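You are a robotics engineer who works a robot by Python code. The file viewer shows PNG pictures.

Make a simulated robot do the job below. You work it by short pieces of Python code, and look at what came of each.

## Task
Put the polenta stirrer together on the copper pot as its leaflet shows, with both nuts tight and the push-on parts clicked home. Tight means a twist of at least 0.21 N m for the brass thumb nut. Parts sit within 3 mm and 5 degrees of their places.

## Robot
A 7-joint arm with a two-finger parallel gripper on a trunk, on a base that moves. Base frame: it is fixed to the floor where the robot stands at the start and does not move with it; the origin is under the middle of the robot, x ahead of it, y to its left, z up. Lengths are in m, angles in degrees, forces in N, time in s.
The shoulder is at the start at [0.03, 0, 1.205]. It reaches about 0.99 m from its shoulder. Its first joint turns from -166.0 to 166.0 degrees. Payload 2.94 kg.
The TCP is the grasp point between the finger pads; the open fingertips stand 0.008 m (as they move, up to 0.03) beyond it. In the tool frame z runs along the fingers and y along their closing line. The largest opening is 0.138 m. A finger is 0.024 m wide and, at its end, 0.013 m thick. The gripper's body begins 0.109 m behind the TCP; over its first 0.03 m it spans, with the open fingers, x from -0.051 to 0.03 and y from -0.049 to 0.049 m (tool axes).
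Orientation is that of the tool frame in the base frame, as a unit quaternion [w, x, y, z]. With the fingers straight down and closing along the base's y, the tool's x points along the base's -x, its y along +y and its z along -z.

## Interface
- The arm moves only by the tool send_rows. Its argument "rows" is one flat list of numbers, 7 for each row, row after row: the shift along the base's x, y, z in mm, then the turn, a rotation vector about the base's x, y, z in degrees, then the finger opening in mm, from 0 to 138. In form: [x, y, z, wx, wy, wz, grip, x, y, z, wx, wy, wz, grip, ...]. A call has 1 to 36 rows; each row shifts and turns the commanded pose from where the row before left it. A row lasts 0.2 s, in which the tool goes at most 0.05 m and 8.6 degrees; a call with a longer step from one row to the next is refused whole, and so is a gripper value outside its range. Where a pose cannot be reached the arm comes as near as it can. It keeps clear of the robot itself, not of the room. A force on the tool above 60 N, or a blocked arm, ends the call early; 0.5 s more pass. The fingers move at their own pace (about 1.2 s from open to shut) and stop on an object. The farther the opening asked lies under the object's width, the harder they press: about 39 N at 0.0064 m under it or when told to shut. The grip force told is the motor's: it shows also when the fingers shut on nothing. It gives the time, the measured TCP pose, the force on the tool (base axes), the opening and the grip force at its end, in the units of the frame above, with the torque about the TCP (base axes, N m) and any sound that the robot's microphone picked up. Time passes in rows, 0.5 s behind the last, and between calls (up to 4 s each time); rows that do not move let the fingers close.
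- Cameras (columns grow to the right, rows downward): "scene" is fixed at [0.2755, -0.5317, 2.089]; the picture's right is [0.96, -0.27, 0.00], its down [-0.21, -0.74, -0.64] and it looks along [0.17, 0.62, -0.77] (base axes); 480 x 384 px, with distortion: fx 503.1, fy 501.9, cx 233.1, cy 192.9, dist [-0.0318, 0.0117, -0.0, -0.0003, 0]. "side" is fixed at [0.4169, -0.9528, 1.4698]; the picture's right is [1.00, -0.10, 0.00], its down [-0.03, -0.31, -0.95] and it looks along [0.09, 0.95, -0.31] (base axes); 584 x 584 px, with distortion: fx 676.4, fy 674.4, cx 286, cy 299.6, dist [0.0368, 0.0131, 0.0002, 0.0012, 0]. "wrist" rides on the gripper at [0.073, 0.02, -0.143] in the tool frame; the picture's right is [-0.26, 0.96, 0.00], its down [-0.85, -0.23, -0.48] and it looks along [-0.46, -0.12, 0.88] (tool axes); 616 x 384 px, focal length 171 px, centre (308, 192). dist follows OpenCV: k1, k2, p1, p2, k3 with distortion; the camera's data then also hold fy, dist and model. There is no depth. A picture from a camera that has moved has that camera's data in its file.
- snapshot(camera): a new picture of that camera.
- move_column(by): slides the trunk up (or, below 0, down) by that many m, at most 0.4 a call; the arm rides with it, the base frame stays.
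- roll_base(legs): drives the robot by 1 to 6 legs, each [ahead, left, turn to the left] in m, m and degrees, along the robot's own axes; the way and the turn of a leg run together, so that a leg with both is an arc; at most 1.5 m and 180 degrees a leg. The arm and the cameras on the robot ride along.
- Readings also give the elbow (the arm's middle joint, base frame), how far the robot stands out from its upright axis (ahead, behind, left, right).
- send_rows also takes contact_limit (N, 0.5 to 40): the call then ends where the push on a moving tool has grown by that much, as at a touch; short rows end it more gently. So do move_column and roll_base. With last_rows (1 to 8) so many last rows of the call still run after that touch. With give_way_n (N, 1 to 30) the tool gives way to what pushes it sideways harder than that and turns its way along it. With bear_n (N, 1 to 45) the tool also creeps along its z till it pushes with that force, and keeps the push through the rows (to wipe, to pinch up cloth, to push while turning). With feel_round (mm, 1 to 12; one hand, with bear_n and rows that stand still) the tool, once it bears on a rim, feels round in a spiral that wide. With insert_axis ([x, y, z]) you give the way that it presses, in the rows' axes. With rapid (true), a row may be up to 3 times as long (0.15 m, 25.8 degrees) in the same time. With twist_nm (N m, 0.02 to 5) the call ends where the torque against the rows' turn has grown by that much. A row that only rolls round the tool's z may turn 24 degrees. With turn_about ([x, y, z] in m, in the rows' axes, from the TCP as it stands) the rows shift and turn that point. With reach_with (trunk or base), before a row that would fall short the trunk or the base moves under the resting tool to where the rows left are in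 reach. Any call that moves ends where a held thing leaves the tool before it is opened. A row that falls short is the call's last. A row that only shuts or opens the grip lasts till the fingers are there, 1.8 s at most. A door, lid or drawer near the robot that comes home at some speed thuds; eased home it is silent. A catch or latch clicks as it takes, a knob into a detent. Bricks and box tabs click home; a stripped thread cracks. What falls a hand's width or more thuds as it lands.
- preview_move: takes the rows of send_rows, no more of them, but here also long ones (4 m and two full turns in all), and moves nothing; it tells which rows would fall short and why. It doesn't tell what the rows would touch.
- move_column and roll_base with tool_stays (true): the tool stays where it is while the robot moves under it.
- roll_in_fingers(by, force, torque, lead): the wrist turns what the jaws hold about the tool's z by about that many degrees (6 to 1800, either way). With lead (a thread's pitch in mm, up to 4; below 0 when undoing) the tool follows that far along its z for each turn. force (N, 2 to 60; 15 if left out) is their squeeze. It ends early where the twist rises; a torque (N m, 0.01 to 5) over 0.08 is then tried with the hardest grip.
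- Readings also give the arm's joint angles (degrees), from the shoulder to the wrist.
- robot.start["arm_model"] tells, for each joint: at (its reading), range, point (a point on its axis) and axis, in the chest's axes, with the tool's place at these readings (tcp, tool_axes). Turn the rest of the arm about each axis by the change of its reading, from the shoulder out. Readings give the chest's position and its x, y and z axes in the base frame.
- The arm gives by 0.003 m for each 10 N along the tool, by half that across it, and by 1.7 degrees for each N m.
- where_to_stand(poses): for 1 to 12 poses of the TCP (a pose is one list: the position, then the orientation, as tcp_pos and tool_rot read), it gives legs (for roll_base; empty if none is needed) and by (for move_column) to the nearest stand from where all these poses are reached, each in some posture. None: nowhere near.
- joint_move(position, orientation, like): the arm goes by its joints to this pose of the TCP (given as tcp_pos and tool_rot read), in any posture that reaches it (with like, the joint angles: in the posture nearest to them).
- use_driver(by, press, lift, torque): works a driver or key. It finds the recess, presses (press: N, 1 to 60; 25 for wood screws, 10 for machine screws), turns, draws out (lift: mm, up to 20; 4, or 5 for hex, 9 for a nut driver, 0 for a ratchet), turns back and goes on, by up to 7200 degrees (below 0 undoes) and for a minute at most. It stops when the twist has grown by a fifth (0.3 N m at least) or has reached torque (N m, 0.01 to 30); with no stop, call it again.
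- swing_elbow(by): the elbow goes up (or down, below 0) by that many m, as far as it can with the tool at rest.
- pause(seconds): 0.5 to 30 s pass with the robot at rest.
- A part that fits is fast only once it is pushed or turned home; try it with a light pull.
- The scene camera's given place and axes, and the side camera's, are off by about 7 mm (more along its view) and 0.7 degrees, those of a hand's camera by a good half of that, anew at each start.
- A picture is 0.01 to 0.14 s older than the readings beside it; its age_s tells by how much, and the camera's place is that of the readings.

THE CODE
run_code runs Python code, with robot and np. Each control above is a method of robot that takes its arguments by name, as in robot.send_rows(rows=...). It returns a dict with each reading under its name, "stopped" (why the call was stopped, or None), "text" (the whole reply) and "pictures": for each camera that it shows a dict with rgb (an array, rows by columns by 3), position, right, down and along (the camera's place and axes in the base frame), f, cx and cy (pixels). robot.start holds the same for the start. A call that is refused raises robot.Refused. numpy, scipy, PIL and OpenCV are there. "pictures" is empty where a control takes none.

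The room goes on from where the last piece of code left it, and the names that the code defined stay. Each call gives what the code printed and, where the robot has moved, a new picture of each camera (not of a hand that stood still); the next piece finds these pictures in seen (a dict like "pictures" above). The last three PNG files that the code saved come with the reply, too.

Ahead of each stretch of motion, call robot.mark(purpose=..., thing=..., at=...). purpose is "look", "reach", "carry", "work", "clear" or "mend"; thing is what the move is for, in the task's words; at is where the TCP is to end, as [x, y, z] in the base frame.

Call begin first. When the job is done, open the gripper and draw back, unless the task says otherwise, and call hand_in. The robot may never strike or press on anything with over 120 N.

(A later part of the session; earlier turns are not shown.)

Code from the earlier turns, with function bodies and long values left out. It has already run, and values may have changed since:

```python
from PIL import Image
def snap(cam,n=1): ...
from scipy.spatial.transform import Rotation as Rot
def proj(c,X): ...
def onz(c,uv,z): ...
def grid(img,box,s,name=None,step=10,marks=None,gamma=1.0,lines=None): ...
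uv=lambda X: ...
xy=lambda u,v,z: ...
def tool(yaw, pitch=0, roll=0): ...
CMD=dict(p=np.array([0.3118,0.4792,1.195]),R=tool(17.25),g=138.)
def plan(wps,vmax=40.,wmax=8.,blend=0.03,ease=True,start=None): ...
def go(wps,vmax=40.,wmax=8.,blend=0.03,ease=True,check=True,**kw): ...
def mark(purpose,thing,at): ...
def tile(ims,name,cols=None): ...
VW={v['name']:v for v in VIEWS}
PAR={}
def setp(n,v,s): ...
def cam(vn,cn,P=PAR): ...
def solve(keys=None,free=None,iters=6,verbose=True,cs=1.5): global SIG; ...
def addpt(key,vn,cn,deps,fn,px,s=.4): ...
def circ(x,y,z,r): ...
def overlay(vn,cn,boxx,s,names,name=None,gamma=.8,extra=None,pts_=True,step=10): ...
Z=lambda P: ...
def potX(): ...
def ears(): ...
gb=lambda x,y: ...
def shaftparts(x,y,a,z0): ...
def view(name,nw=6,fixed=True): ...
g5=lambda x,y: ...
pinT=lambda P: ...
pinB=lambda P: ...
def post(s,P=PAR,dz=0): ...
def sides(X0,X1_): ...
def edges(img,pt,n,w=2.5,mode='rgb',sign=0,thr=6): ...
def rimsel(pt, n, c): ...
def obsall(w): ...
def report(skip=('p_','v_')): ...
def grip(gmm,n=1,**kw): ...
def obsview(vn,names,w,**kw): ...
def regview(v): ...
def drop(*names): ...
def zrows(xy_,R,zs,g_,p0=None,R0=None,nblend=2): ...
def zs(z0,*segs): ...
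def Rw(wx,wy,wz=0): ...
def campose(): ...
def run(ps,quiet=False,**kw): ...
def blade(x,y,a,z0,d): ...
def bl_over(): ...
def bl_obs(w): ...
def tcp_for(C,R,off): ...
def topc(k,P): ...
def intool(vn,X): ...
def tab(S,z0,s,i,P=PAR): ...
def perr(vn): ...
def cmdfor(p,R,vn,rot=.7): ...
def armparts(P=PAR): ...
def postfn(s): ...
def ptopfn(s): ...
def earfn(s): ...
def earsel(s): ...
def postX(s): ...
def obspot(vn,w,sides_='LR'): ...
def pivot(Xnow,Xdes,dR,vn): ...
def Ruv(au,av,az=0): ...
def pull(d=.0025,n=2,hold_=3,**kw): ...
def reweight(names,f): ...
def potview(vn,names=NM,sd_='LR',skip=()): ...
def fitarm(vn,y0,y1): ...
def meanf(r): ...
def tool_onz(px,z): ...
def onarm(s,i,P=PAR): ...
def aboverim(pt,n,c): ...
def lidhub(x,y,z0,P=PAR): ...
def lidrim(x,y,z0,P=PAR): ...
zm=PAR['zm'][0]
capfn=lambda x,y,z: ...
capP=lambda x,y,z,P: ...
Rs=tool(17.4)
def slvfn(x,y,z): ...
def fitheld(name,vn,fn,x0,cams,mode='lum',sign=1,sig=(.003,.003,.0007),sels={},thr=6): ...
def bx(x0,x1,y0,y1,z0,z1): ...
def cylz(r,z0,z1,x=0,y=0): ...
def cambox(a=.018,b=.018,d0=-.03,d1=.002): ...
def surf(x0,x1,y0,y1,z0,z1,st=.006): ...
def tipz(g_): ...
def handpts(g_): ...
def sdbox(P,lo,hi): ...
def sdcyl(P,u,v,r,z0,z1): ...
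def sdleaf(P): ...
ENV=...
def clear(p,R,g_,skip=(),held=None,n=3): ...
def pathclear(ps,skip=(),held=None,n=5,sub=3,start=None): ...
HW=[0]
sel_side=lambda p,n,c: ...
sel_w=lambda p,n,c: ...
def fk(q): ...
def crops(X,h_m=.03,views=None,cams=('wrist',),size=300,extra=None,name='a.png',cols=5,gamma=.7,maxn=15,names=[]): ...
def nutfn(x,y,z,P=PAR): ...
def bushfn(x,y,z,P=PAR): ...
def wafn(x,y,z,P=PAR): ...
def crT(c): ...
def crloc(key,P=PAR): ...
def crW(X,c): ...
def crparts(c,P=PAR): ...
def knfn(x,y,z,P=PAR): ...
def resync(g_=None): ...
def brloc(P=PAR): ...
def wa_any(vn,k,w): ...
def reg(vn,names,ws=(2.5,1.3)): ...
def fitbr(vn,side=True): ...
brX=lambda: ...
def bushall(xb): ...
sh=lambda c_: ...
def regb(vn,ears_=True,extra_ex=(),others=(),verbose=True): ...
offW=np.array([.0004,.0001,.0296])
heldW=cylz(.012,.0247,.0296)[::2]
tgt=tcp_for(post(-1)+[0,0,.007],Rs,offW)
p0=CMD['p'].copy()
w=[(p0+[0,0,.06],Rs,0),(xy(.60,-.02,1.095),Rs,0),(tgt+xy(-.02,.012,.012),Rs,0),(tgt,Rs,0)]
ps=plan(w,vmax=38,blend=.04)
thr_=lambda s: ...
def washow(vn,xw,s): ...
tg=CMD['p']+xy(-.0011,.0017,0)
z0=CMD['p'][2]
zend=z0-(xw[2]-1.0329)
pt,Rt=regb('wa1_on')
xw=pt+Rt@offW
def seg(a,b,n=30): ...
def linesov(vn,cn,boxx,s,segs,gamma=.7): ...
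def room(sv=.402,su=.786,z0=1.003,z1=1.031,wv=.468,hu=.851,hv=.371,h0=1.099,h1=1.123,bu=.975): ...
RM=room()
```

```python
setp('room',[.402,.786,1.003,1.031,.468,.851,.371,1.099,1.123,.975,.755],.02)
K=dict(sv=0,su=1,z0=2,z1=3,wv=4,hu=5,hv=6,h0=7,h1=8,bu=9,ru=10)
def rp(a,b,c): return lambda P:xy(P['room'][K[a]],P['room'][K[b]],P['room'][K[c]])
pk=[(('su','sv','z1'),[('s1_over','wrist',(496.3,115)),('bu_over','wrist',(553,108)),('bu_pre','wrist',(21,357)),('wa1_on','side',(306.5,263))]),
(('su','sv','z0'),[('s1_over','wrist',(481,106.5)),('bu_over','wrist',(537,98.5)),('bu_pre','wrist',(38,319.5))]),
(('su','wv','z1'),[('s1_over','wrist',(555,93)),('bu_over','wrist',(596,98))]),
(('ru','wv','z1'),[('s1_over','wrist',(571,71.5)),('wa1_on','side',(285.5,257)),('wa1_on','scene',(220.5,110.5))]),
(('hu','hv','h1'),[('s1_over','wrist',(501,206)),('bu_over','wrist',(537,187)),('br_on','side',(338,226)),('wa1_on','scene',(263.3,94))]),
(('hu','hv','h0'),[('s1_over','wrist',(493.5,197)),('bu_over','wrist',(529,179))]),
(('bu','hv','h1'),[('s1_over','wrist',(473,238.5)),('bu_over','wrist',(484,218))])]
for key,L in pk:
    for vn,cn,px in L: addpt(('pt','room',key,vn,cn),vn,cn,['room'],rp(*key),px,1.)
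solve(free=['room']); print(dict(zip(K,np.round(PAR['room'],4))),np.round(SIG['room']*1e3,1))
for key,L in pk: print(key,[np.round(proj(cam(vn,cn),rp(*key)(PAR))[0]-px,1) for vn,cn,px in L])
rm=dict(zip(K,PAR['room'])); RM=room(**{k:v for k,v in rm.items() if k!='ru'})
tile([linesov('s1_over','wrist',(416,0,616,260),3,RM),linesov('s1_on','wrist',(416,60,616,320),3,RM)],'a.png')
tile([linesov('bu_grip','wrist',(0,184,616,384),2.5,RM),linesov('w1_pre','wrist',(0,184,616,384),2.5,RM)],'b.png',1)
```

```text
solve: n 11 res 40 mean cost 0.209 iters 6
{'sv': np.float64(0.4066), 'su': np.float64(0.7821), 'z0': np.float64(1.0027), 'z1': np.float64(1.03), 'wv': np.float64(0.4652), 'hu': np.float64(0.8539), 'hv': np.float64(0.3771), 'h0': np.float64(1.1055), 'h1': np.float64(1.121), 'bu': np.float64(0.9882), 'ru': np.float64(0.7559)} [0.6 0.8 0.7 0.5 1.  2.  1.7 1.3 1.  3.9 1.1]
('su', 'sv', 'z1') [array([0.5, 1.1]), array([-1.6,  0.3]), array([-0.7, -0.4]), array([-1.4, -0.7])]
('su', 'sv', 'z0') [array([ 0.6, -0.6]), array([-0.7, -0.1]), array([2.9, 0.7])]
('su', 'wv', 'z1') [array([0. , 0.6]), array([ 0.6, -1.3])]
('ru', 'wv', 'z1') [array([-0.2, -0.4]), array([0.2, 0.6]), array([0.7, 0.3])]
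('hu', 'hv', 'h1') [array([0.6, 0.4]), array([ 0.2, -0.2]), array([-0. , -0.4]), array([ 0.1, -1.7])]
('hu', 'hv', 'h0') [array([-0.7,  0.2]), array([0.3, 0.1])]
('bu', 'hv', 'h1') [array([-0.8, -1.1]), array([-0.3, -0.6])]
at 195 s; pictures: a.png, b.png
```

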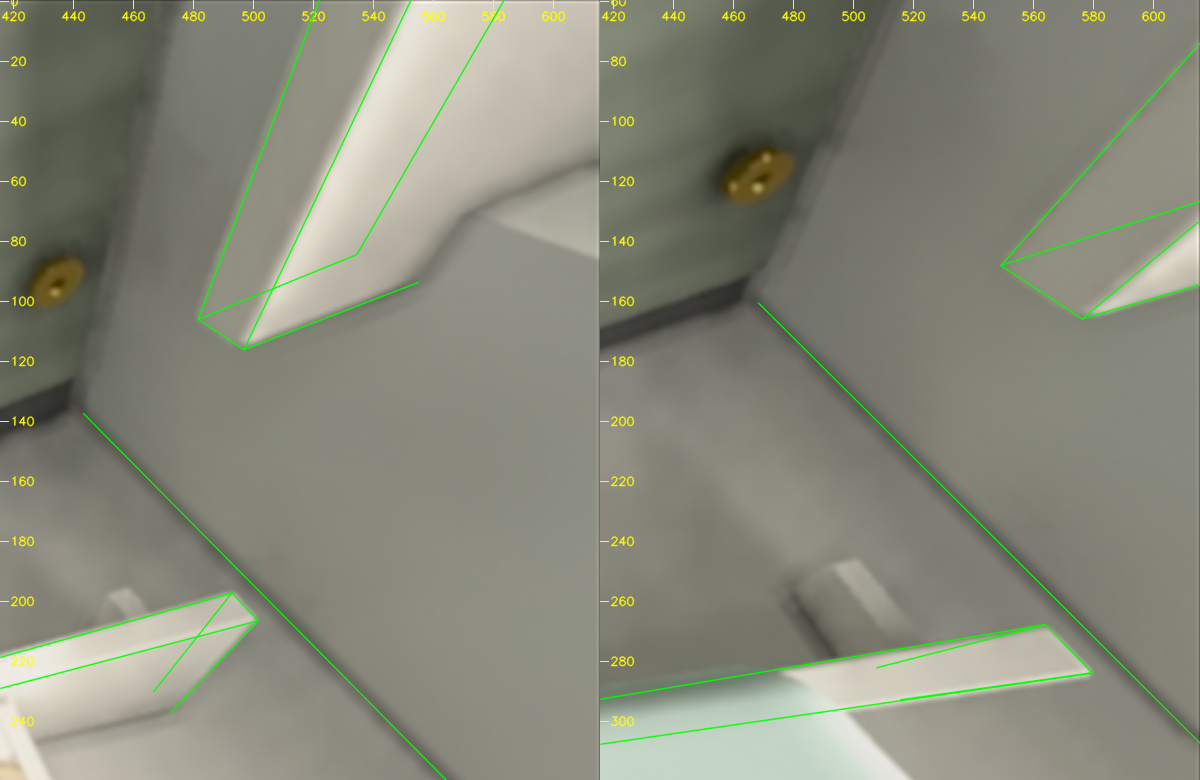

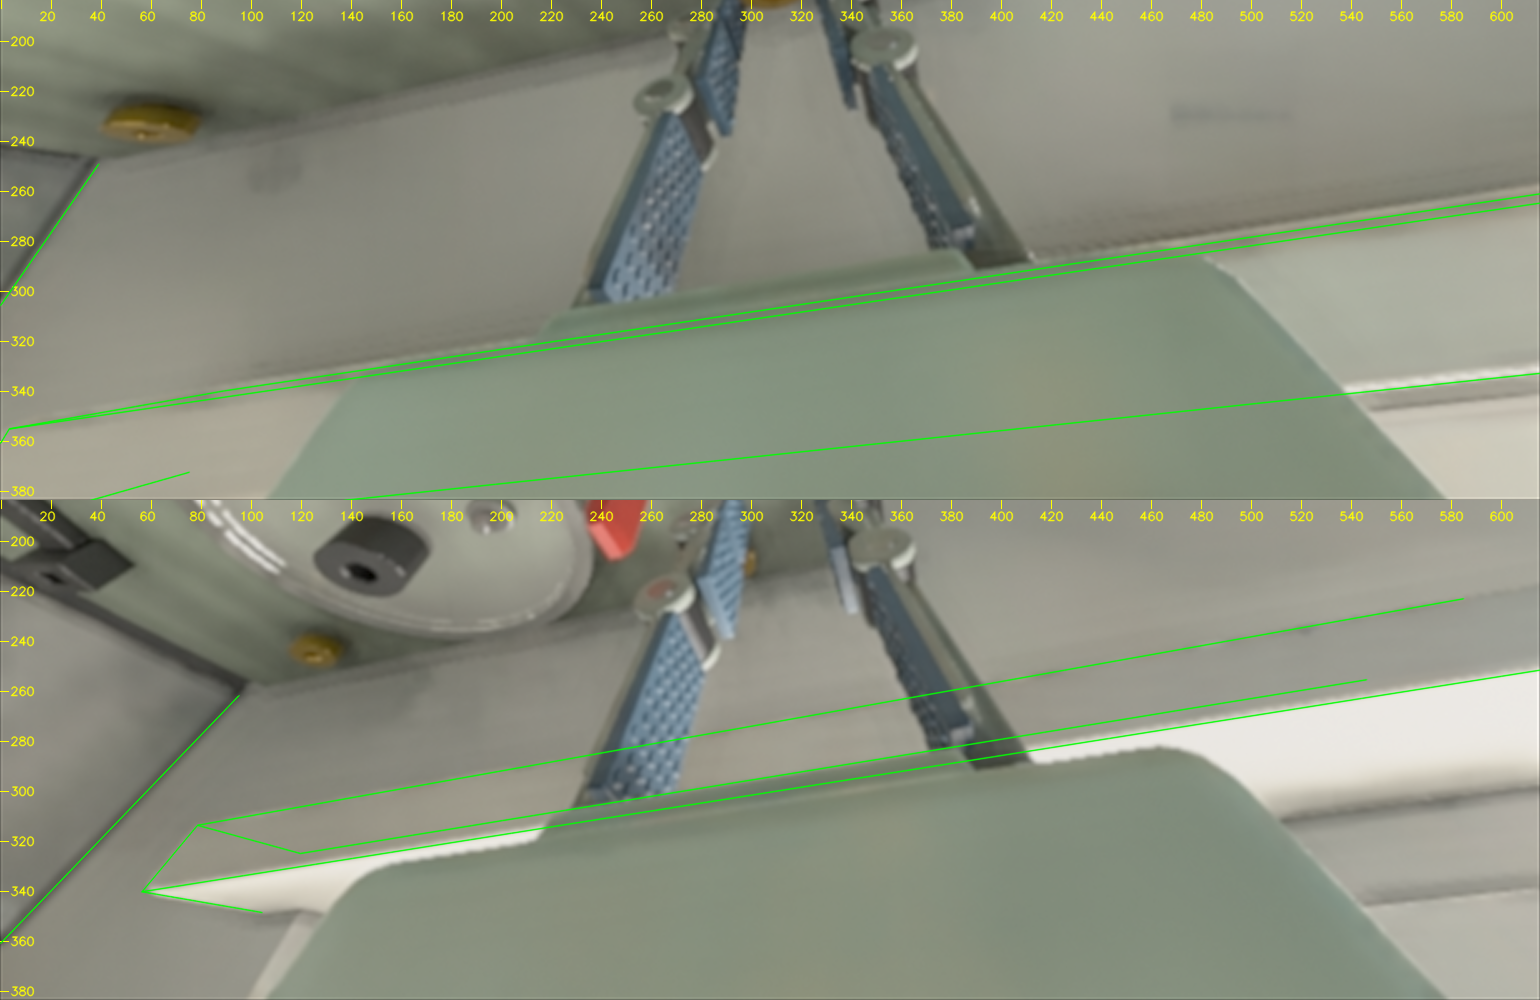

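```python
ENV['sill']=lambda P:sdbox(P,[-1,.4055,1.002],[.7825,.7,1.030])
ENV['lwall']=lambda P:np.minimum(np.minimum(sdbox(P,[-1,.465,0],[2,.8,1.01]),sdbox(P,[.755,.465,0],[2,.8,3])),.54-P[:,1])
ENV['shelf']=lambda P:np.minimum(sdbox(P,[.852,-1,1.104],[1,.377,1.122]),sdbox(P,[.90,.29,1.02],[1,.36,1.11]))
ENV['back']=lambda P:.985-P[:,0]
W2=np.r_[PAR['wa2'],zm]
sk=[('tips','mat'),('knuck','mat'),'stand']
for yaw,pit,x in ((107.4,8,.004),(107.4,10,.005),(107.4,12,.006),(107.4,10,0),(-72.6,0,0),(-72.6,-3,0),(-72.6,-5,-.003)):
    R=tool(yaw,pit); p=tcp_for(W2,R,[x,0,.0297+abs(np.sin(np.radians(pit)))*(.012-abs(x))]); print(yaw,pit,x,np.round(uv(p),4),clear(p,R,34,skip=sk,n=3))
ENV['crank']=lambda P:np.minimum(np.minimum(sdcyl(P,.8695,.295,.018,.86,.896),sdcyl(P,.841,.215,.005,.86,.911)),sdbox(((P-[.8695,.295,0])@Rot.from_euler('z',-109.7,degrees=True).as_matrix()),[0,-.0075,.86],[.097,.0075,.883]))
for nm in('nut1','nut2'):
    N=np.r_[PAR[nm],zm+.009]; res=[]
    for pit in (0,3,5,8,10,12,15,20,25,-5,-8,-10,-15):
        best=[]
        for yaw in np.arange(-162.6,197,10):
            R=tool(yaw,pit); p=tcp_for(N,R,[0,0,.025]); c_=clear(p,R,42,skip=[('tips','mat')],n=2); best.append((c_[0][0],round(yaw,1),c_))
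        best.sort(key=lambda t:-t[0]); print(nm,pit,best[0][1:],'|',best[1][:2],best[2][:2])
```

```text
107.4 8 0.004 [0.4317 0.3636 0.9029] [(8.0, 'black', 'sill'), (27.4, 'body', 'sill'), (41.3, 'knuck', 'sill')]
107.4 10 0.005 [0.4317 0.3634 0.9031] [(12.5, 'black', 'sill'), (31.4, 'body', 'sill'), (44.6, 'knuck', 'sill')]
107.4 12 0.006 [0.4317 0.3633 0.9034] [(17.0, 'black', 'sill'), (35.5, 'body', 'sill'), (47.8, 'knuck', 'sill')]
107.4 10 0 [0.4317 0.3584 0.9031] [(17.6, 'black', 'sill'), (36.5, 'body', 'sill'), (49.6, 'knuck', 'sill')]
-72.6 0 0 [0.4317 0.3639 0.9015] [(4.8, 'cam', 'sill'), (11.6, 'body', 'sill'), (27.6, 'knuck', 'sill')]
-72.6 -3 0 [0.4317 0.3623 0.9021] [(9.5, 'cam', 'sill'), (18.9, 'body', 'sill'), (34.4, 'knuck', 'sill')]
-72.6 -5 -0.003 [0.4317 0.3642 0.9025] [(12.3, 'cam', 'sill'), (20.9, 'body', 'sill'), (35.9, 'knuck', 'sill')]
nut1 0 (np.float64(37.4), [(-5.1, 'wrist', 'lwall'), (-3.6, 'body', 'lwall')]) | (-5.2, np.float64(-162.6)) (-5.2, np.float64(-152.6))
nut1 3 (np.float64(187.4), [(-3.2, 'flange', 'shelf'), (-2.5, 'black', 'sill')]) | (-3.3, np.float64(27.4)) (-4.7, np.float64(157.4))
nut1 5 (np.float64(-162.6), [(-5.1, 'wrist', 'lwall'), (-4.1, 'flange', 'shelf')]) | (-5.3, np.float64(17.4)) (-6.8, np.float64(107.4))
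nut1 8 (np.float64(-162.6), [(-6.0, 'flange', 'shelf'), (-5.1, 'wrist', 'lwall')]) | (-7.0, np.float64(127.4)) (-7.4, np.float64(97.4))
nut1 10 (np.float64(-162.6), [(-6.7, 'flange', 'shelf'), (-5.1, 'wrist', 'lwall')]) | (-7.0, np.float64(107.4)) (-7.2, np.float64(97.4))
nut1 12 (np.float64(-162.6), [(-6.7, 'flange', 'shelf'), (-5.1, 'wrist', 'lwall')]) | (-7.0, np.float64(97.4)) (-7.9, np.float64(137.4))
nut1 15 (np.float64(-162.6), [(-6.7, 'flange', 'shelf'), (-5.1, 'wrist', 'lwall')]) | (-7.0, np.float64(97.4)) (-8.0, np.float64(87.4))
nut1 20 (np.float64(97.4), [(-0.3, 'flange', 'shelf'), (1.5, 'wrist', 'shelf')]) | (-6.7, np.float64(-162.6)) (-7.0, np.float64(87.4))
nut1 25 (np.float64(87.4), [(4.1, 'body', 'sill'), (15.0, 'knuck', 'sill')]) | (0.6, np.float64(97.4)) (-5.8, np.float64(77.4))
nut1 -5 (np.float64(17.4), [(-5.3, 'wrist', 'lwall'), (-4.1, 'flange', 'shelf')]) | (-7.2, np.float64(7.4)) (-8.0, np.float64(-2.6))
nut1 -8 (np.float64(17.4), [(-6.0, 'flange', 'shelf'), (-5.3, 'wrist', 'lwall')]) | (-6.6, np.float64(-2.6)) (-7.5, np.float64(7.4))
nut1 -10 (np.float64(17.4), [(-6.7, 'flange', 'shelf'), (-5.3, 'wrist', 'lwall')]) | (-7.5, np.float64(7.4)) (-8.1, np.float64(-92.6))
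nut1 -15 (np.float64(17.4), [(-6.7, 'flange', 'shelf'), (-5.3, 'wrist', 'lwall')]) | (-7.0, np.float64(-82.6)) (-8.0, np.float64(-92.6))
nut2 0 (np.float64(-122.6), [(-13.5, 'wrist', 'leaf'), (-6.5, 'flange', 'leaf')]) | (-13.5, np.float64(-42.6)) (-13.6, np.float64(-132.6))
nut2 3 (np.float64(-32.6), [(-6.6, 'flange', 'shelf'), (-4.0, 'wrist', 'leaf')]) | (-6.6, np.float64(67.4)) (-6.7, np.float64(-22.6))
nut2 5 (np.float64(17.4), [(-3.4, 'flange', 'shelf'), (1.0, 'knuck', 'crank')]) | (-3.7, np.float64(7.4)) (-3.7, np.float64(27.4))
nut2 8 (np.float64(47.4), [(4.4, 'flange', 'shelf'), (6.9, 'tips', 'crank')]) | (4.3, np.float64(37.4)) (1.6, np.float64(7.4))
nut2 10 (np.float64(57.4), [(7.3, 'flange', 'shelf'), (11.6, 'tips', 'crank')]) | (6.8, np.float64(47.4)) (3.9, np.float64(37.4))
nut2 12 (np.float64(-32.6), [(7.4, 'flange', 'shelf'), (8.4, 'knuck', 'crank')]) | (7.4, np.float64(67.4)) (6.4, np.float64(57.4))
nut2 15 (np.float64(67.4), [(9.7, 'cam', 'bridge'), (15.1, 'flange', 'shelf')]) | (6.5, np.float64(-32.6)) (6.4, np.float64(-42.6))
nut2 20 (np.float64(77.4), [(12.3, 'cam', 'lid'), (16.3, 'flange', 'shelf')]) | (9.0, np.float64(-42.6)) (4.4, np.float64(-52.6))
nut2 25 (np.float64(-52.6), [(10.0, 'knuck', 'crank'), (10.0, 'wrist', 'shelf')]) | (5.6, np.float64(-42.6)) (1.2, np.float64(-32.6))
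nut2 -5 (np.float64(-162.6), [(-3.4, 'flange', 'shelf'), (1.0, 'knuck', 'crank')]) | (-3.7, np.float64(-152.6)) (-3.7, np.float64(187.4))
nut2 -8 (np.float64(-132.6), [(4.4, 'flange', 'shelf'), (6.9, 'tips', 'crank')]) | (4.3, np.float64(-142.6)) (1.6, np.float64(187.4))
nut2 -10 (np.float64(-122.6), [(7.3, 'flange', 'shelf'), (11.6, 'tips', 'crank')]) | (6.8, np.float64(-132.6)) (4.2, np.float64(-142.6))
nut2 -15 (np.float64(-112.6), [(13.2, 'cam', 'shelf'), (15.1, 'flange', 'shelf')]) | (11.4, np.float64(-122.6)) (6.7, np.float64(-132.6))
at 195 s; pictures: none, as the robot has not moved
```

```python
RW2=tool(107.4,9); offW2=np.array([.004,0,.0297+np.sin(np.radians(9))*.008]); pg=tcp_for(W2,RW2,offW2); ax=RW2[:,2]; p0=CMD['p'].copy()
w=[(p0+[0,0,.034],Rs,36),(xy(.61,-.02,1.105),tool(35,2),36),(pg-ax*.12+xy(.01,-.012,0),tool(100,9),36),(pg-ax*.06,RW2,36),(pg-ax*.012,RW2,36)]
HW[0]=0; st=dict(CMD,g=36); ps=plan(w,vmax=40,blend=.035,start=st); print(len(ps),pathclear(ps,start=st,n=6,skip=[('tips','bridge')]))
mark('clear','first washer',w[0][0])
r=grip(36)
mark('reach','second washer',pg)
r=go(w,vmax=40,blend=.035)
v=view('wa2_pre',6)
pt,Rt=reg('wa2_pre',['wa2','nut1'])
print(intool('wa2_pre',W2),offW2)
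Image.fromarray(overlay('wa2_pre','wrist',(160,60,460,260),4,['wa2'],step=50)).save('a.png')
```

```text
18 [(2.1, 17, 'tips', 'stand'), (7.9, 1, 'tips', 'postR'), (9.8, 17, 'knuck', 'stand'), (11.5, 17, 'tips', 'mat'), (13.2, 0, 'knuck', 'postR'), (16.4, 17, 'black', 'sill')]
stopped: None | clock: 195.4 | force: [-0.9, 0.0, -0.3] | ft_torque: [0.01, 0.0, 0.01] | grip_width: 0.0358 | gripper_force: 0.0 | joint angles: [3.7, 41.9, -13.8, 74.2, 10.3, 65.1, -18.6]
   >> mean force: [0.11, -0.23, -0.14] / joints allow a turn about the tool's z of: [210.0, -190.0] / stops so far: 1
   tcp [0.6842 0.1139 1.0631] uvz [ 0.687  -0.0959  1.0631] meas-cmd mm [ 1.1 -0.5 -1. ] deg [ 0.17  0.07 -0.03]
stopped: None | clock: 199.6 | force: [-0.5, 0.3, 0.1] | ft_torque: [-0.04, 0.01, -0.04] | grip_width: 0.0358 | gripper_force: 0.1 | joint angles: [-30.6, 37.3, 13.1, 115.6, -2.0, 22.1, -47.8]
   >> joints allow a turn about the tool's z of: [280.0, -180.0] / stops so far: 1
   tcp [0.3035 0.4752 0.9144] uvz [0.4317 0.3627 0.9144] meas-cmd mm [-0.4  1.5 -0.5] deg [0.08 0.35 0.  ]
view wa2_pre cam-derived tcp [0.3035 0.4752 0.9144] minus cmd mm [-0.4  1.5 -0.5] deg [0.08 0.35 0.  ]
reg wa2_pre [-1.2 -0.6  0.9  1.4 -0.8 -1.2] tcp [0.4328 0.3614 0.9131] -cmd [ 1.   0.6 -1.8] yaw 107.4
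[0.0041 0.0009 0.0412] [0.004 0.    0.031]
at 200 s; pictures: scene, wrist, side, a.png
```

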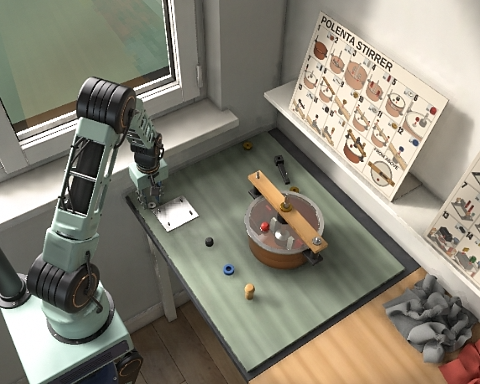

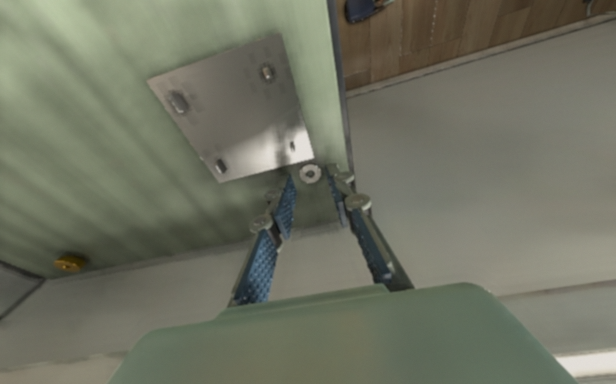

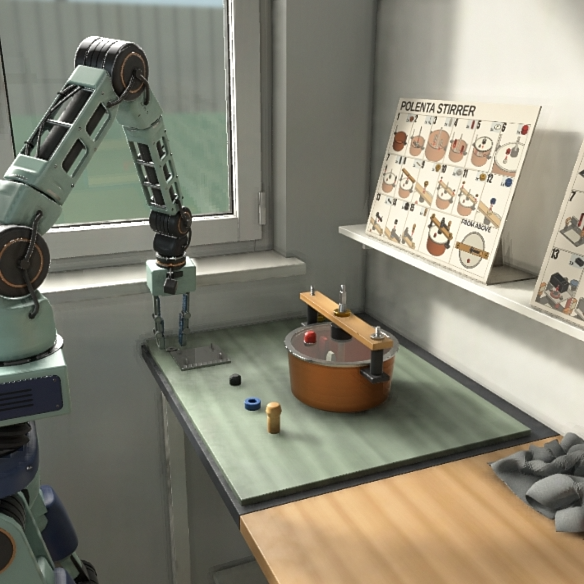

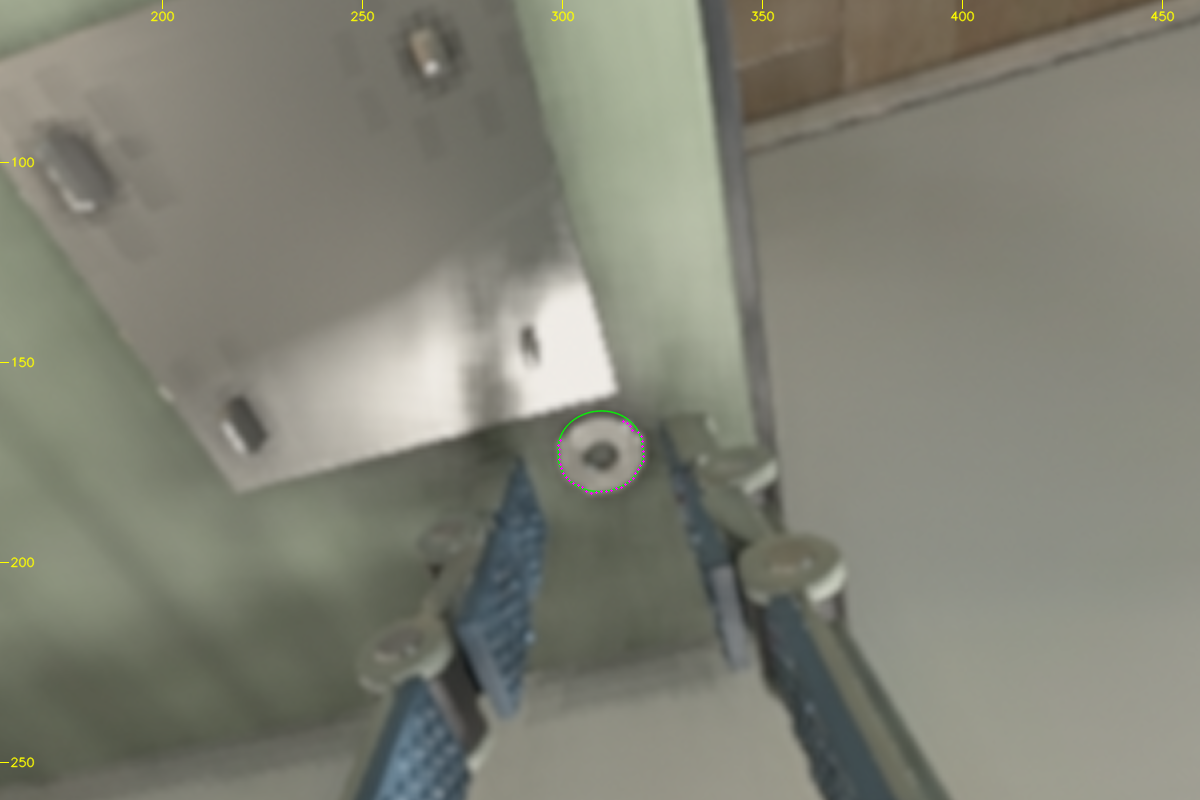

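```python
c=cam('wa2_pre','wrist'); E=onz(c,np.array([[313.5,157.5],[218.5,182.5],[291.5,147]]),zm+.005); print([np.round(uv(e),4) for e in E])
d=Rt@(intool('wa2_pre',W2)-offW2-[0,0,-.0002]); p0=CMD['p'].copy(); print(d)
r=run([(p0+d*t,RW2,36.) for t in(.35,.7,.86,1.)],contact_limit=3)
r=grip(0)
v=view('wa2_grip',6)
pt,Rt=reg('wa2_grip',['wa2','nut1'])
print(intool('wa2_grip',W2))
a=overlay('wa2_grip','wrist',(285,150,335,200),14,['wa2'],step=10,gamma=.7)
b=overlay('wa2_grip','side',(150,320,190,360),17,['wa2'],step=10,gamma=.7)
tile([a,b],'a.png')
```

```text
[array([0.423 , 0.3458, 0.8768]), array([0.5331, 0.3458, 0.8768]), array([0.4415, 0.3285, 0.8768])]
[-0.0014  0.0012 -0.0103]
stopped: None | clock: 200.9 | force: [-2.0, -0.3, 0.3] | ft_torque: [-0.01, 0.01, -0.02] | grip_width: 0.0358 | gripper_force: 0.0 | joint angles: [-31.0, 38.6, 12.8, 115.6, -2.2, 20.8, -47.6]
   >> joints allow a turn about the tool's z of: [280.0, -180.0] / stops so far: 1
   tcp [0.3029 0.475  0.9045] uvz [0.4311 0.3627 0.9045] meas-cmd mm [ 0.3  0.1 -0.1] deg [0.   0.31 0.07]
stopped: None | clock: 201.7 | force: [0.5, 0.1, -0.1] | ft_torque: [0.03, 0.0, -0.03] | grip_width: 0.0238 | gripper_force: 39.0 | joint angles: [-31.0, 38.6, 12.8, 115.6, -2.2, 20.8, -47.6]
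   >> mean force: [-0.25, -0.29, 0.07] / joints allow a turn about the tool's z of: [280.0, -180.0] / stops so far: 1
   tcp [0.3029 0.4752 0.9046] uvz [0.4312 0.3628 0.9046] meas-cmd mm [0.4 0.2 0. ] deg [0.01 0.29 0.07]
view wa2_grip cam-derived tcp [0.3029 0.4752 0.9046] minus cmd mm [0.4 0.2 0. ] deg [0.01 0.29 0.07]
reg wa2_grip [-1.1  0.1 -0.3  0.9 -0.6 -1. ] tcp [0.4318 0.3619 0.9035] -cmd [ 1.3 -0.5 -1.1] yaw 107.41
[ 0.003  -0.0001  0.0316]
at 202 s; pictures: scene, wrist, side, a.png
```

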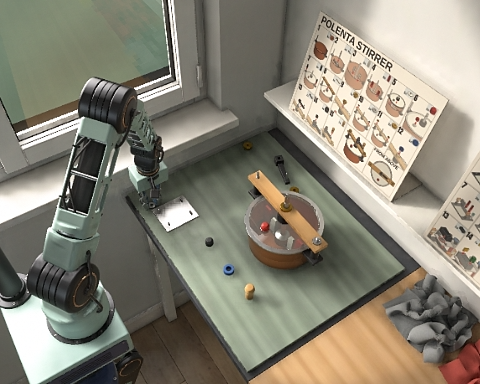

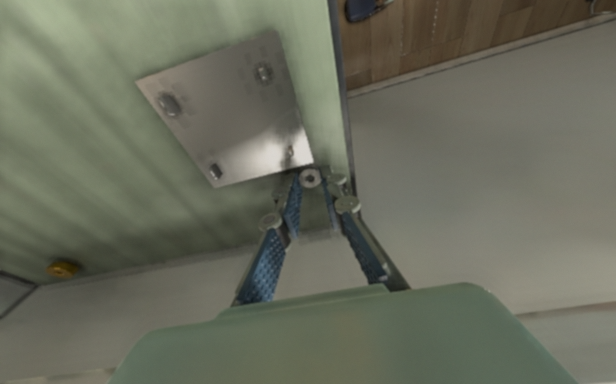

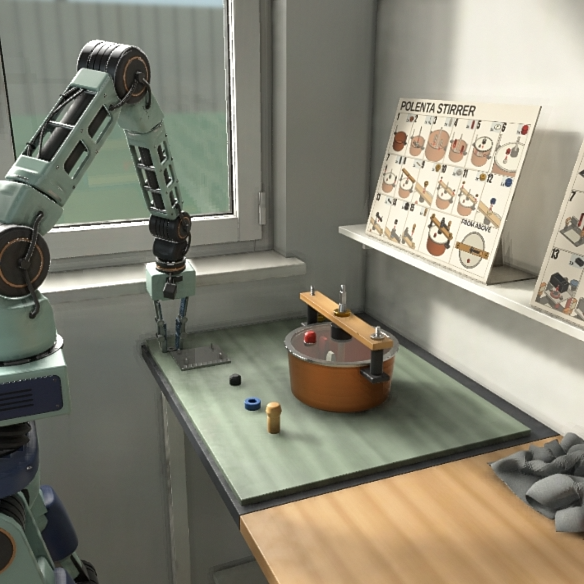

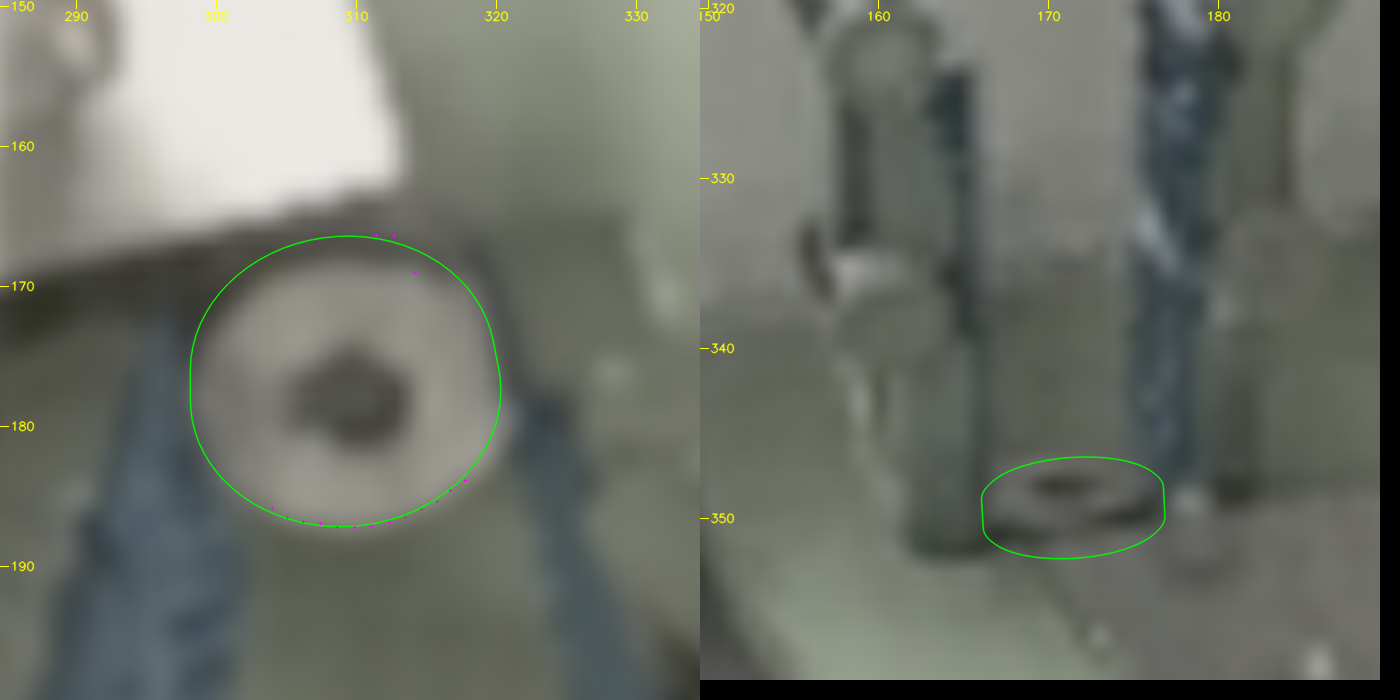

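```python
offW2=np.array([.003,.0002,.0316]); heldW=(cylz(.012,zm,zm+.005,*PAR['wa2'])[::2]-pt)@Rt
RW3=tool(85,9); tgt=tcp_for(post(1)+[0,0,.007],RW3,offW2); p0=CMD['p'].copy()
w=[(p0-ax*.06,RW2,0),(xy(.59,.225,1.095),tool(92,9),0),(tgt+xy(-.02,.012,.012),RW3,0),(tgt,RW3,0)]
HW[0]=23; ps=plan(w,vmax=36,blend=.04); print(len(ps),pathclear(ps,held=heldW,n=5,skip=[('held','mat'),('tips','mat'),'stand']))
mark('carry','second washer',tgt-[0,0,.027])
r=go(w,vmax=36,blend=.04)
v=view('wa2_over',6); VW['wa2_over']['side']['mean']=snap('side',6)['mean']
pt,Rt=regb('wa2_over')
xw=pt+Rt@offW2; print(uv(xw),uv(post(1)))
washow('wa2_over',xw,1)
```

```text
14 [(8.5, 13, 'held', 'postL'), (9.4, 13, 'tips', 'postL'), (12.6, 0, 'black', 'sill'), (26.8, 13, 'held', 'bridge'), (27.0, 13, 'tips', 'bridge')]
stopped: None | clock: 204.9 | force: [1.1, -0.4, -0.1] | ft_torque: [0.0, -0.01, -0.01] | grip_width: 0.0238 | gripper_force: 39.2 | joint angles: [-5.7, 36.5, 6.3, 78.5, 4.1, 60.4, -58.9]
   >> joints allow a turn about the tool's z of: [260.0, -150.0] / stops so far: 1
   tcp [0.6076 0.3644 1.0909] uvz [0.6888 0.166  1.0909] meas-cmd mm [ 1.3  0.8 -0.7] deg [-0.32  0.09 -0.13]
view wa2_over cam-derived tcp [0.6076 0.3644 1.0909] minus cmd mm [ 1.3  0.8 -0.7] deg [-0.32  0.09 -0.13]
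regb wa2_over [-1.   0.7  1.6 -0.9 -0.5 -0. ] tcp [0.6875 0.1658 1.0908] -cmd [ 0.1  0.2 -0.8] rot [-0.38  0.13 -0.04]
[0.6879 0.1675 1.0591] [0.6878 0.1675 1.0529]
at 205 s; pictures: scene, wrist, side, a.png
```

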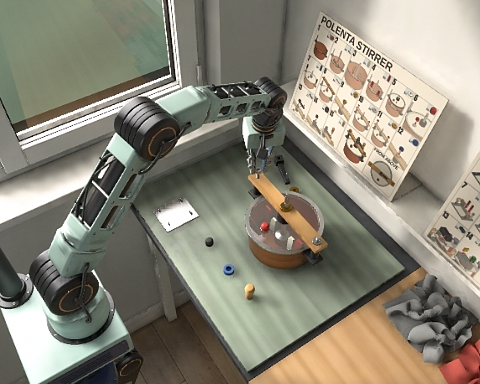

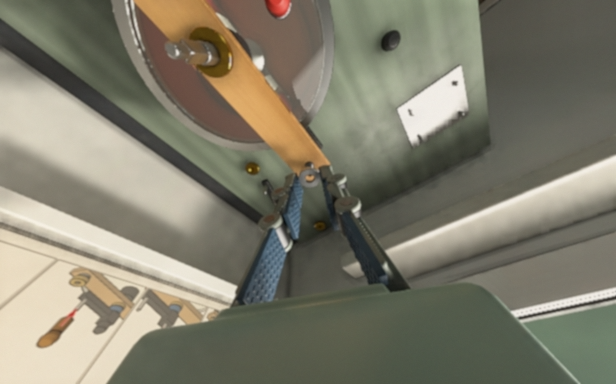

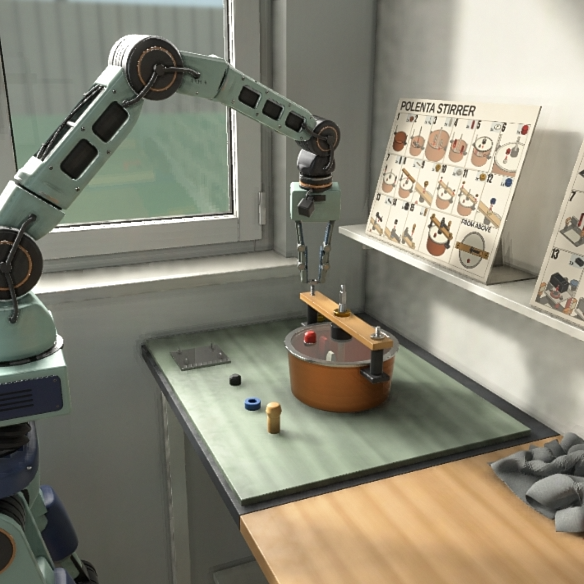

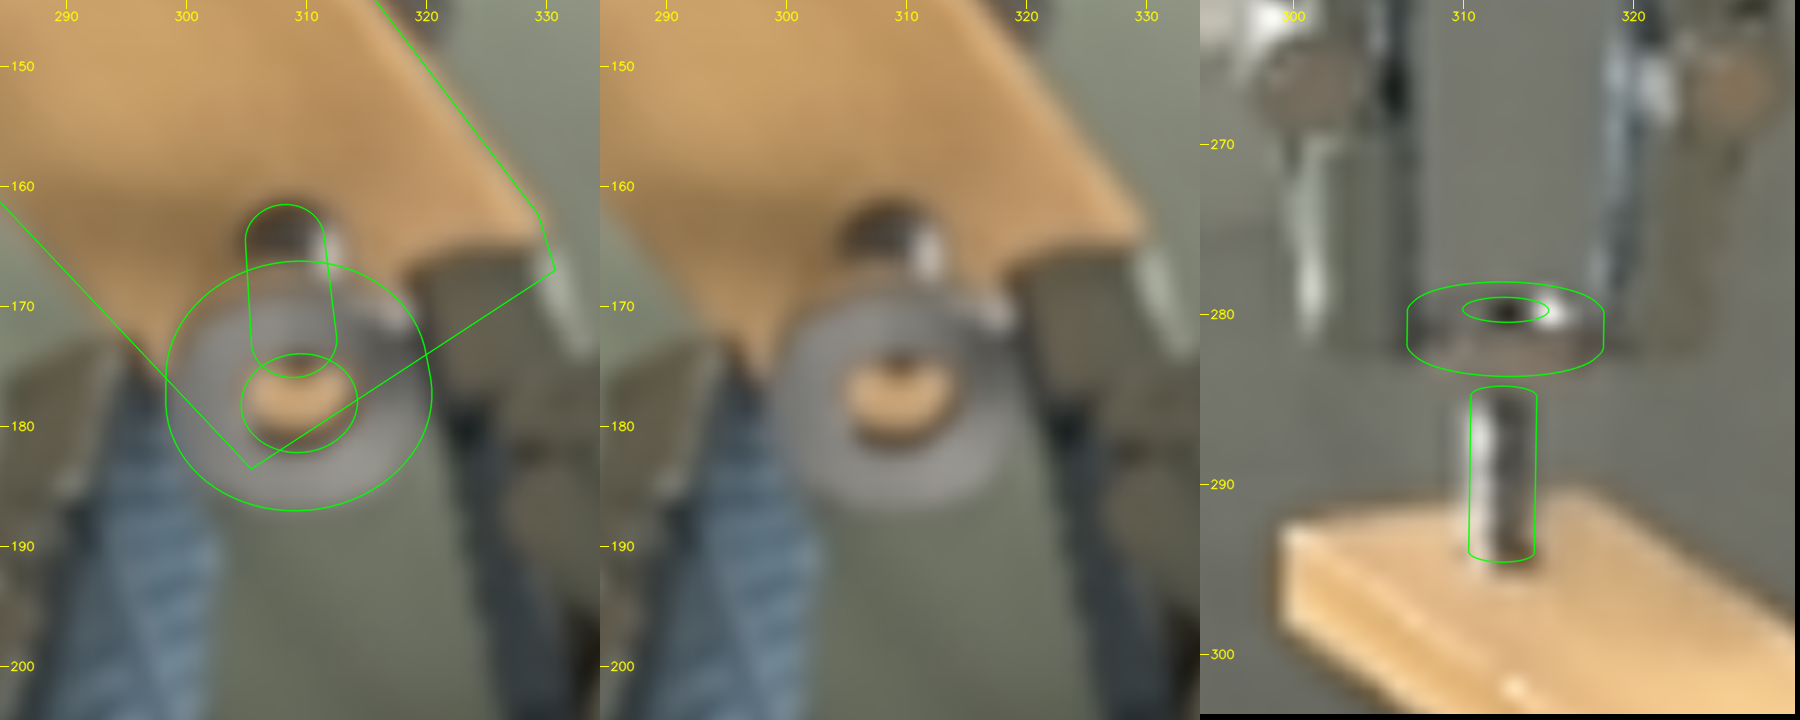

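```python
tg=CMD['p']+xy(-.0003,.0001,0); z0=CMD['p'][2]; zend=z0-(xw[2]-1.0329)
r=run(zrows(tg,RW3,zs(z0,(z0-.010,.0025),(zend+.004,.004),(zend-.0005,.0017)),0),contact_limit=4); print(zend,CMD['p'][2])
v=view('wa2_on',6); pt,Rt=regb('wa2_on'); xw=pt+Rt@offW2; print(uv(xw)); washow('wa2_on',xw,1)
```

```text
stopped: None | clock: 207.5 | force: [0.1, 0.3, -0.8] | ft_torque: [0.01, 0.02, 0.01] | grip_width: 0.0238 | gripper_force: 39.5 | joint angles: [-5.7, 38.1, 6.4, 80.3, 4.1, 57.1, -59.2]
   >> joints allow a turn about the tool's z of: [260.0, -150.0] / stops so far: 1
   tcp [0.6062 0.3642 1.0648] uvz [0.6874 0.1662 1.0648] meas-cmd mm [ 0.2  0.6 -0.1] deg [-0.29  0.08 -0.13]
1.0654091177631895 1.0649091177631895
view wa2_on cam-derived tcp [0.6062 0.3642 1.0648] minus cmd mm [ 0.2  0.6 -0.1] deg [-0.29  0.08 -0.13]
regb wa2_on [-0.5 -0.3  0.2  0.3 -0.4 -0.4] tcp [0.6875 0.1657 1.0644] -cmd [ 0.5  0.2 -0.5] rot [-0.31  0.06 -0.12]
[0.688  0.1675 1.0328]
at 207 s; pictures: scene, wrist, side, a.png
```

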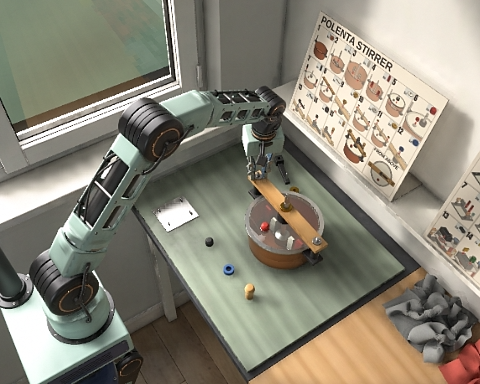

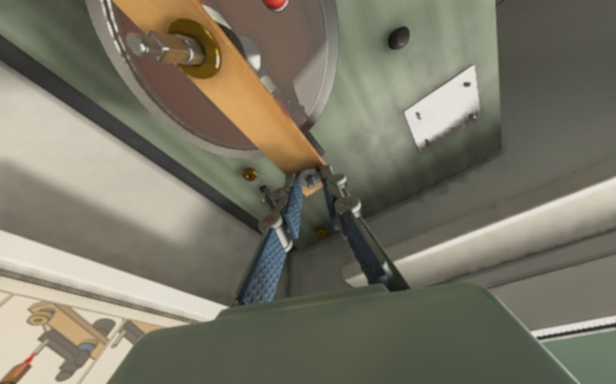

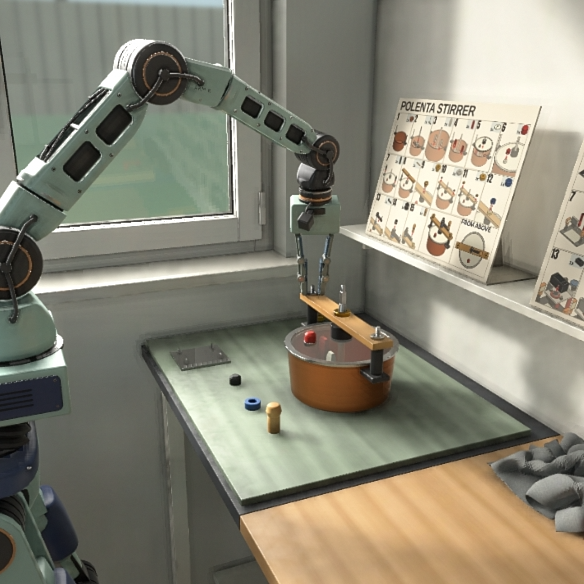

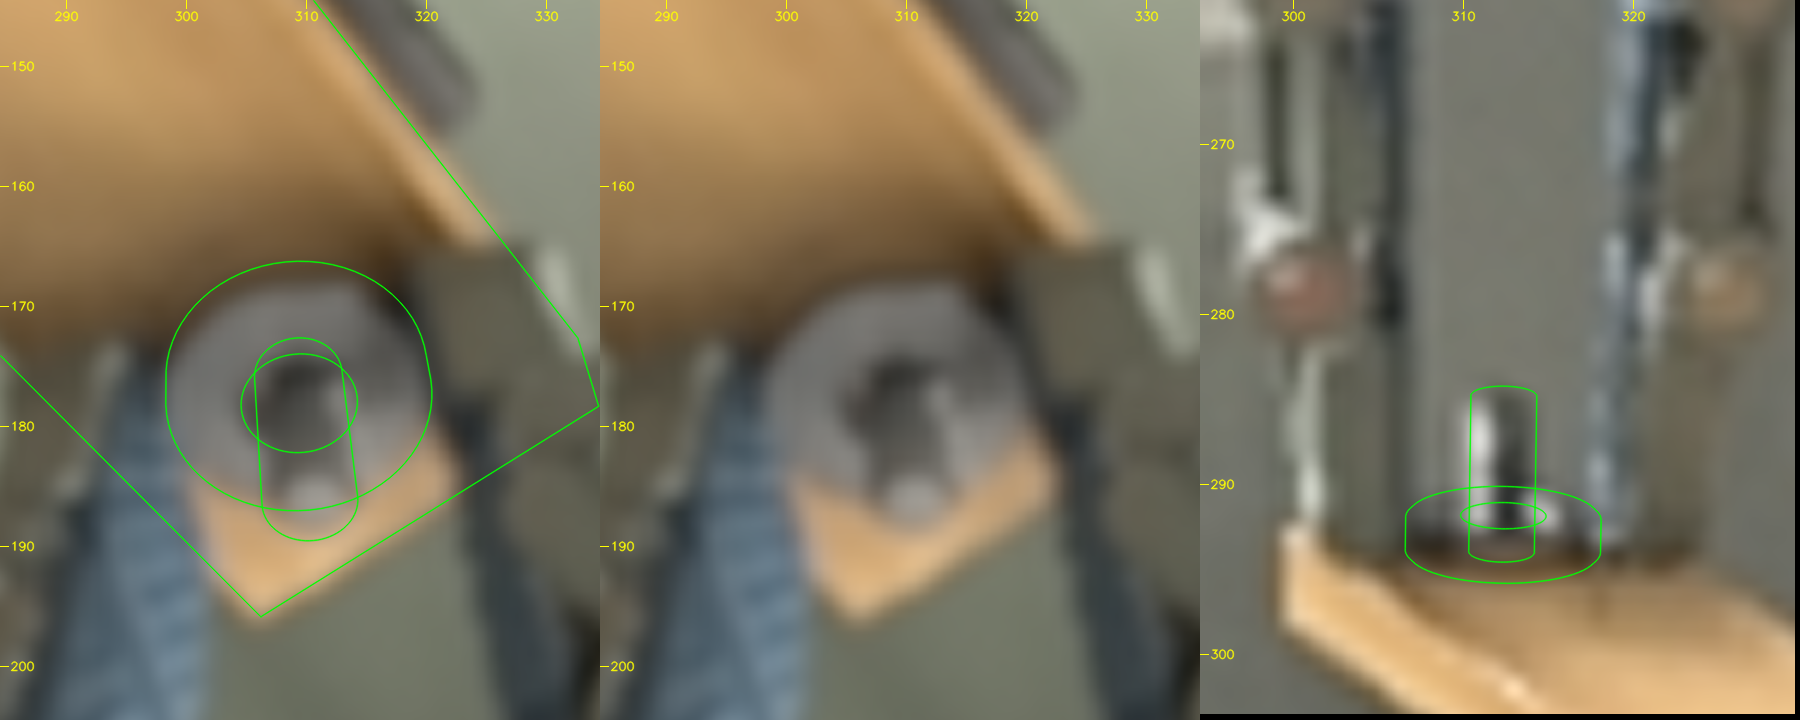

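```python
ENV['washL']=lambda P:sdcyl(P,.6878,.1675,.0125,1.03,1.038)
ENV['washR']=lambda P:sdcyl(P,.6868,-.0967,.0125,1.03,1.038)
def noff(pit):  # nut disc centre in the tool frame, low pad corner 2.5 mm above the mat
    s,c_=np.sin(np.radians(pit)),np.cos(np.radians(pit)); sg=np.sign(pit) if pit else 1; x=sg*.003
    return np.array([x,0,.0297-(.0065-(.012-abs(x))*abs(s))/c_])
for nm,pits,yaws in(('nut1',(25,30,35,40,45),np.arange(40,115,5)),('nut1',(-25,-30,-35,-40,-45),np.arange(-140,-65,5)),('nut2',(14,17,20,24),np.arange(50,100,4))):
    N=np.r_[PAR[nm],zm+.009]
    for pit in pits:
        best=[]
        for yaw in yaws:
            R=tool(yaw,pit); p=tcp_for(N,R,noff(pit)); c_=clear(p,R,42,skip=[('tips','mat')],n=3); wr=uv(p-R[:,2]*.272)
            best.append((c_[0][0],int(yaw),c_,np.round(wr,3)))
        best.sort(key=lambda t:-t[0]); print(nm,pit,np.round(noff(pit),4),best[0][1:],'|',best[1][:2],best[2][:2])
```

```text
nut1 25 [0.003  0.     0.0267] (95, [(5.6, 'wrist', 'shelf'), (7.0, 'flange', 'shelf'), (9.5, 'body', 'sill')], array([0.798, 0.292, 1.153])) | (4.7, 90) (-0.1, 85)
nut1 30 [0.003  0.     0.0274] (90, [(16.3, 'body', 'sill'), (16.8, 'wrist', 'shelf'), (20.3, 'knuck', 'mat')], array([0.781, 0.272, 1.142])) | (11.1, 85) (5.8, 80)
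nut1 35 [0.003  0.     0.0281] (85, [(19.1, 'knuck', 'mat'), (22.2, 'body', 'sill'), (26.4, 'black', 'sill')], array([0.76 , 0.255, 1.128])) | (19.1, 90) (16.4, 80)
nut1 40 [0.003  0.     0.0288] (75, [(17.8, 'knuck', 'mat'), (20.3, 'body', 'sill'), (24.1, 'tips', 'lwall')], array([0.722, 0.251, 1.113])) | (17.8, 80) (17.8, 85)
nut1 45 [0.003  0.     0.0295] (70, [(16.4, 'knuck', 'mat'), (22.7, 'body', 'sill'), (23.3, 'tips', 'lwall')], array([0.697, 0.245, 1.096])) | (16.4, 75) (16.4, 80)
nut1 -25 [-0.003   0.      0.0267] (-85, [(5.0, 'wrist', 'shelf'), (7.0, 'flange', 'shelf'), (9.5, 'body', 'sill')], array([0.798, 0.292, 1.153])) | (4.7, -90) (-0.1, -95)
nut1 -30 [-0.003   0.      0.0274] (-90, [(16.3, 'body', 'sill'), (16.5, 'wrist', 'shelf'), (16.8, 'cam', 'shelf')], array([0.781, 0.272, 1.142])) | (11.1, -95) (5.8, -100)
nut1 -35 [-0.003   0.      0.0281] (-95, [(17.4, 'cam', 'shelf'), (19.1, 'knuck', 'mat'), (22.2, 'body', 'sill')], array([0.76 , 0.255, 1.128])) | (16.9, -90) (16.4, -100)
nut1 -40 [-0.003   0.      0.0288] (-105, [(17.8, 'knuck', 'mat'), (20.3, 'body', 'sill'), (24.1, 'tips', 'lwall')], array([0.722, 0.251, 1.113])) | (17.8, -100) (17.8, -95)
nut1 -45 [-0.003   0.      0.0295] (-110, [(16.4, 'knuck', 'mat'), (22.7, 'body', 'sill'), (23.3, 'tips', 'lwall')], array([0.697, 0.245, 1.096])) | (16.4, -105) (16.4, -100)
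nut2 14 [0.003  0.     0.0252] (66, [(11.5, 'cam', 'bridge'), (11.7, 'flange', 'shelf'), (13.5, 'tips', 'crank')], array([0.788, 0.112, 1.17 ])) | (8.9, 70) (6.7, 62)
nut2 17 [0.003  0.     0.0257] (74, [(12.4, 'flange', 'shelf'), (17.6, 'tips', 'crank'), (18.5, 'cam', 'bridge')], array([0.787, 0.094, 1.166])) | (12.0, 70) (8.4, 78)
nut2 20 [0.003  0.     0.0261] (74, [(14.3, 'cam', 'bridge'), (14.3, 'cam', 'lid'), (17.8, 'tips', 'crank')], array([0.779, 0.081, 1.162])) | (14.3, 78) (9.6, 82)
nut2 24 [0.003  0.     0.0266] (86, [(6.2, 'cam', 'lid'), (11.1, 'flange', 'shelf'), (13.2, 'wrist', 'shelf')], array([0.79 , 0.053, 1.155])) | (5.1, 70) (5.1, 74)
at 207 s; pictures: none, as the robot has not moved
```

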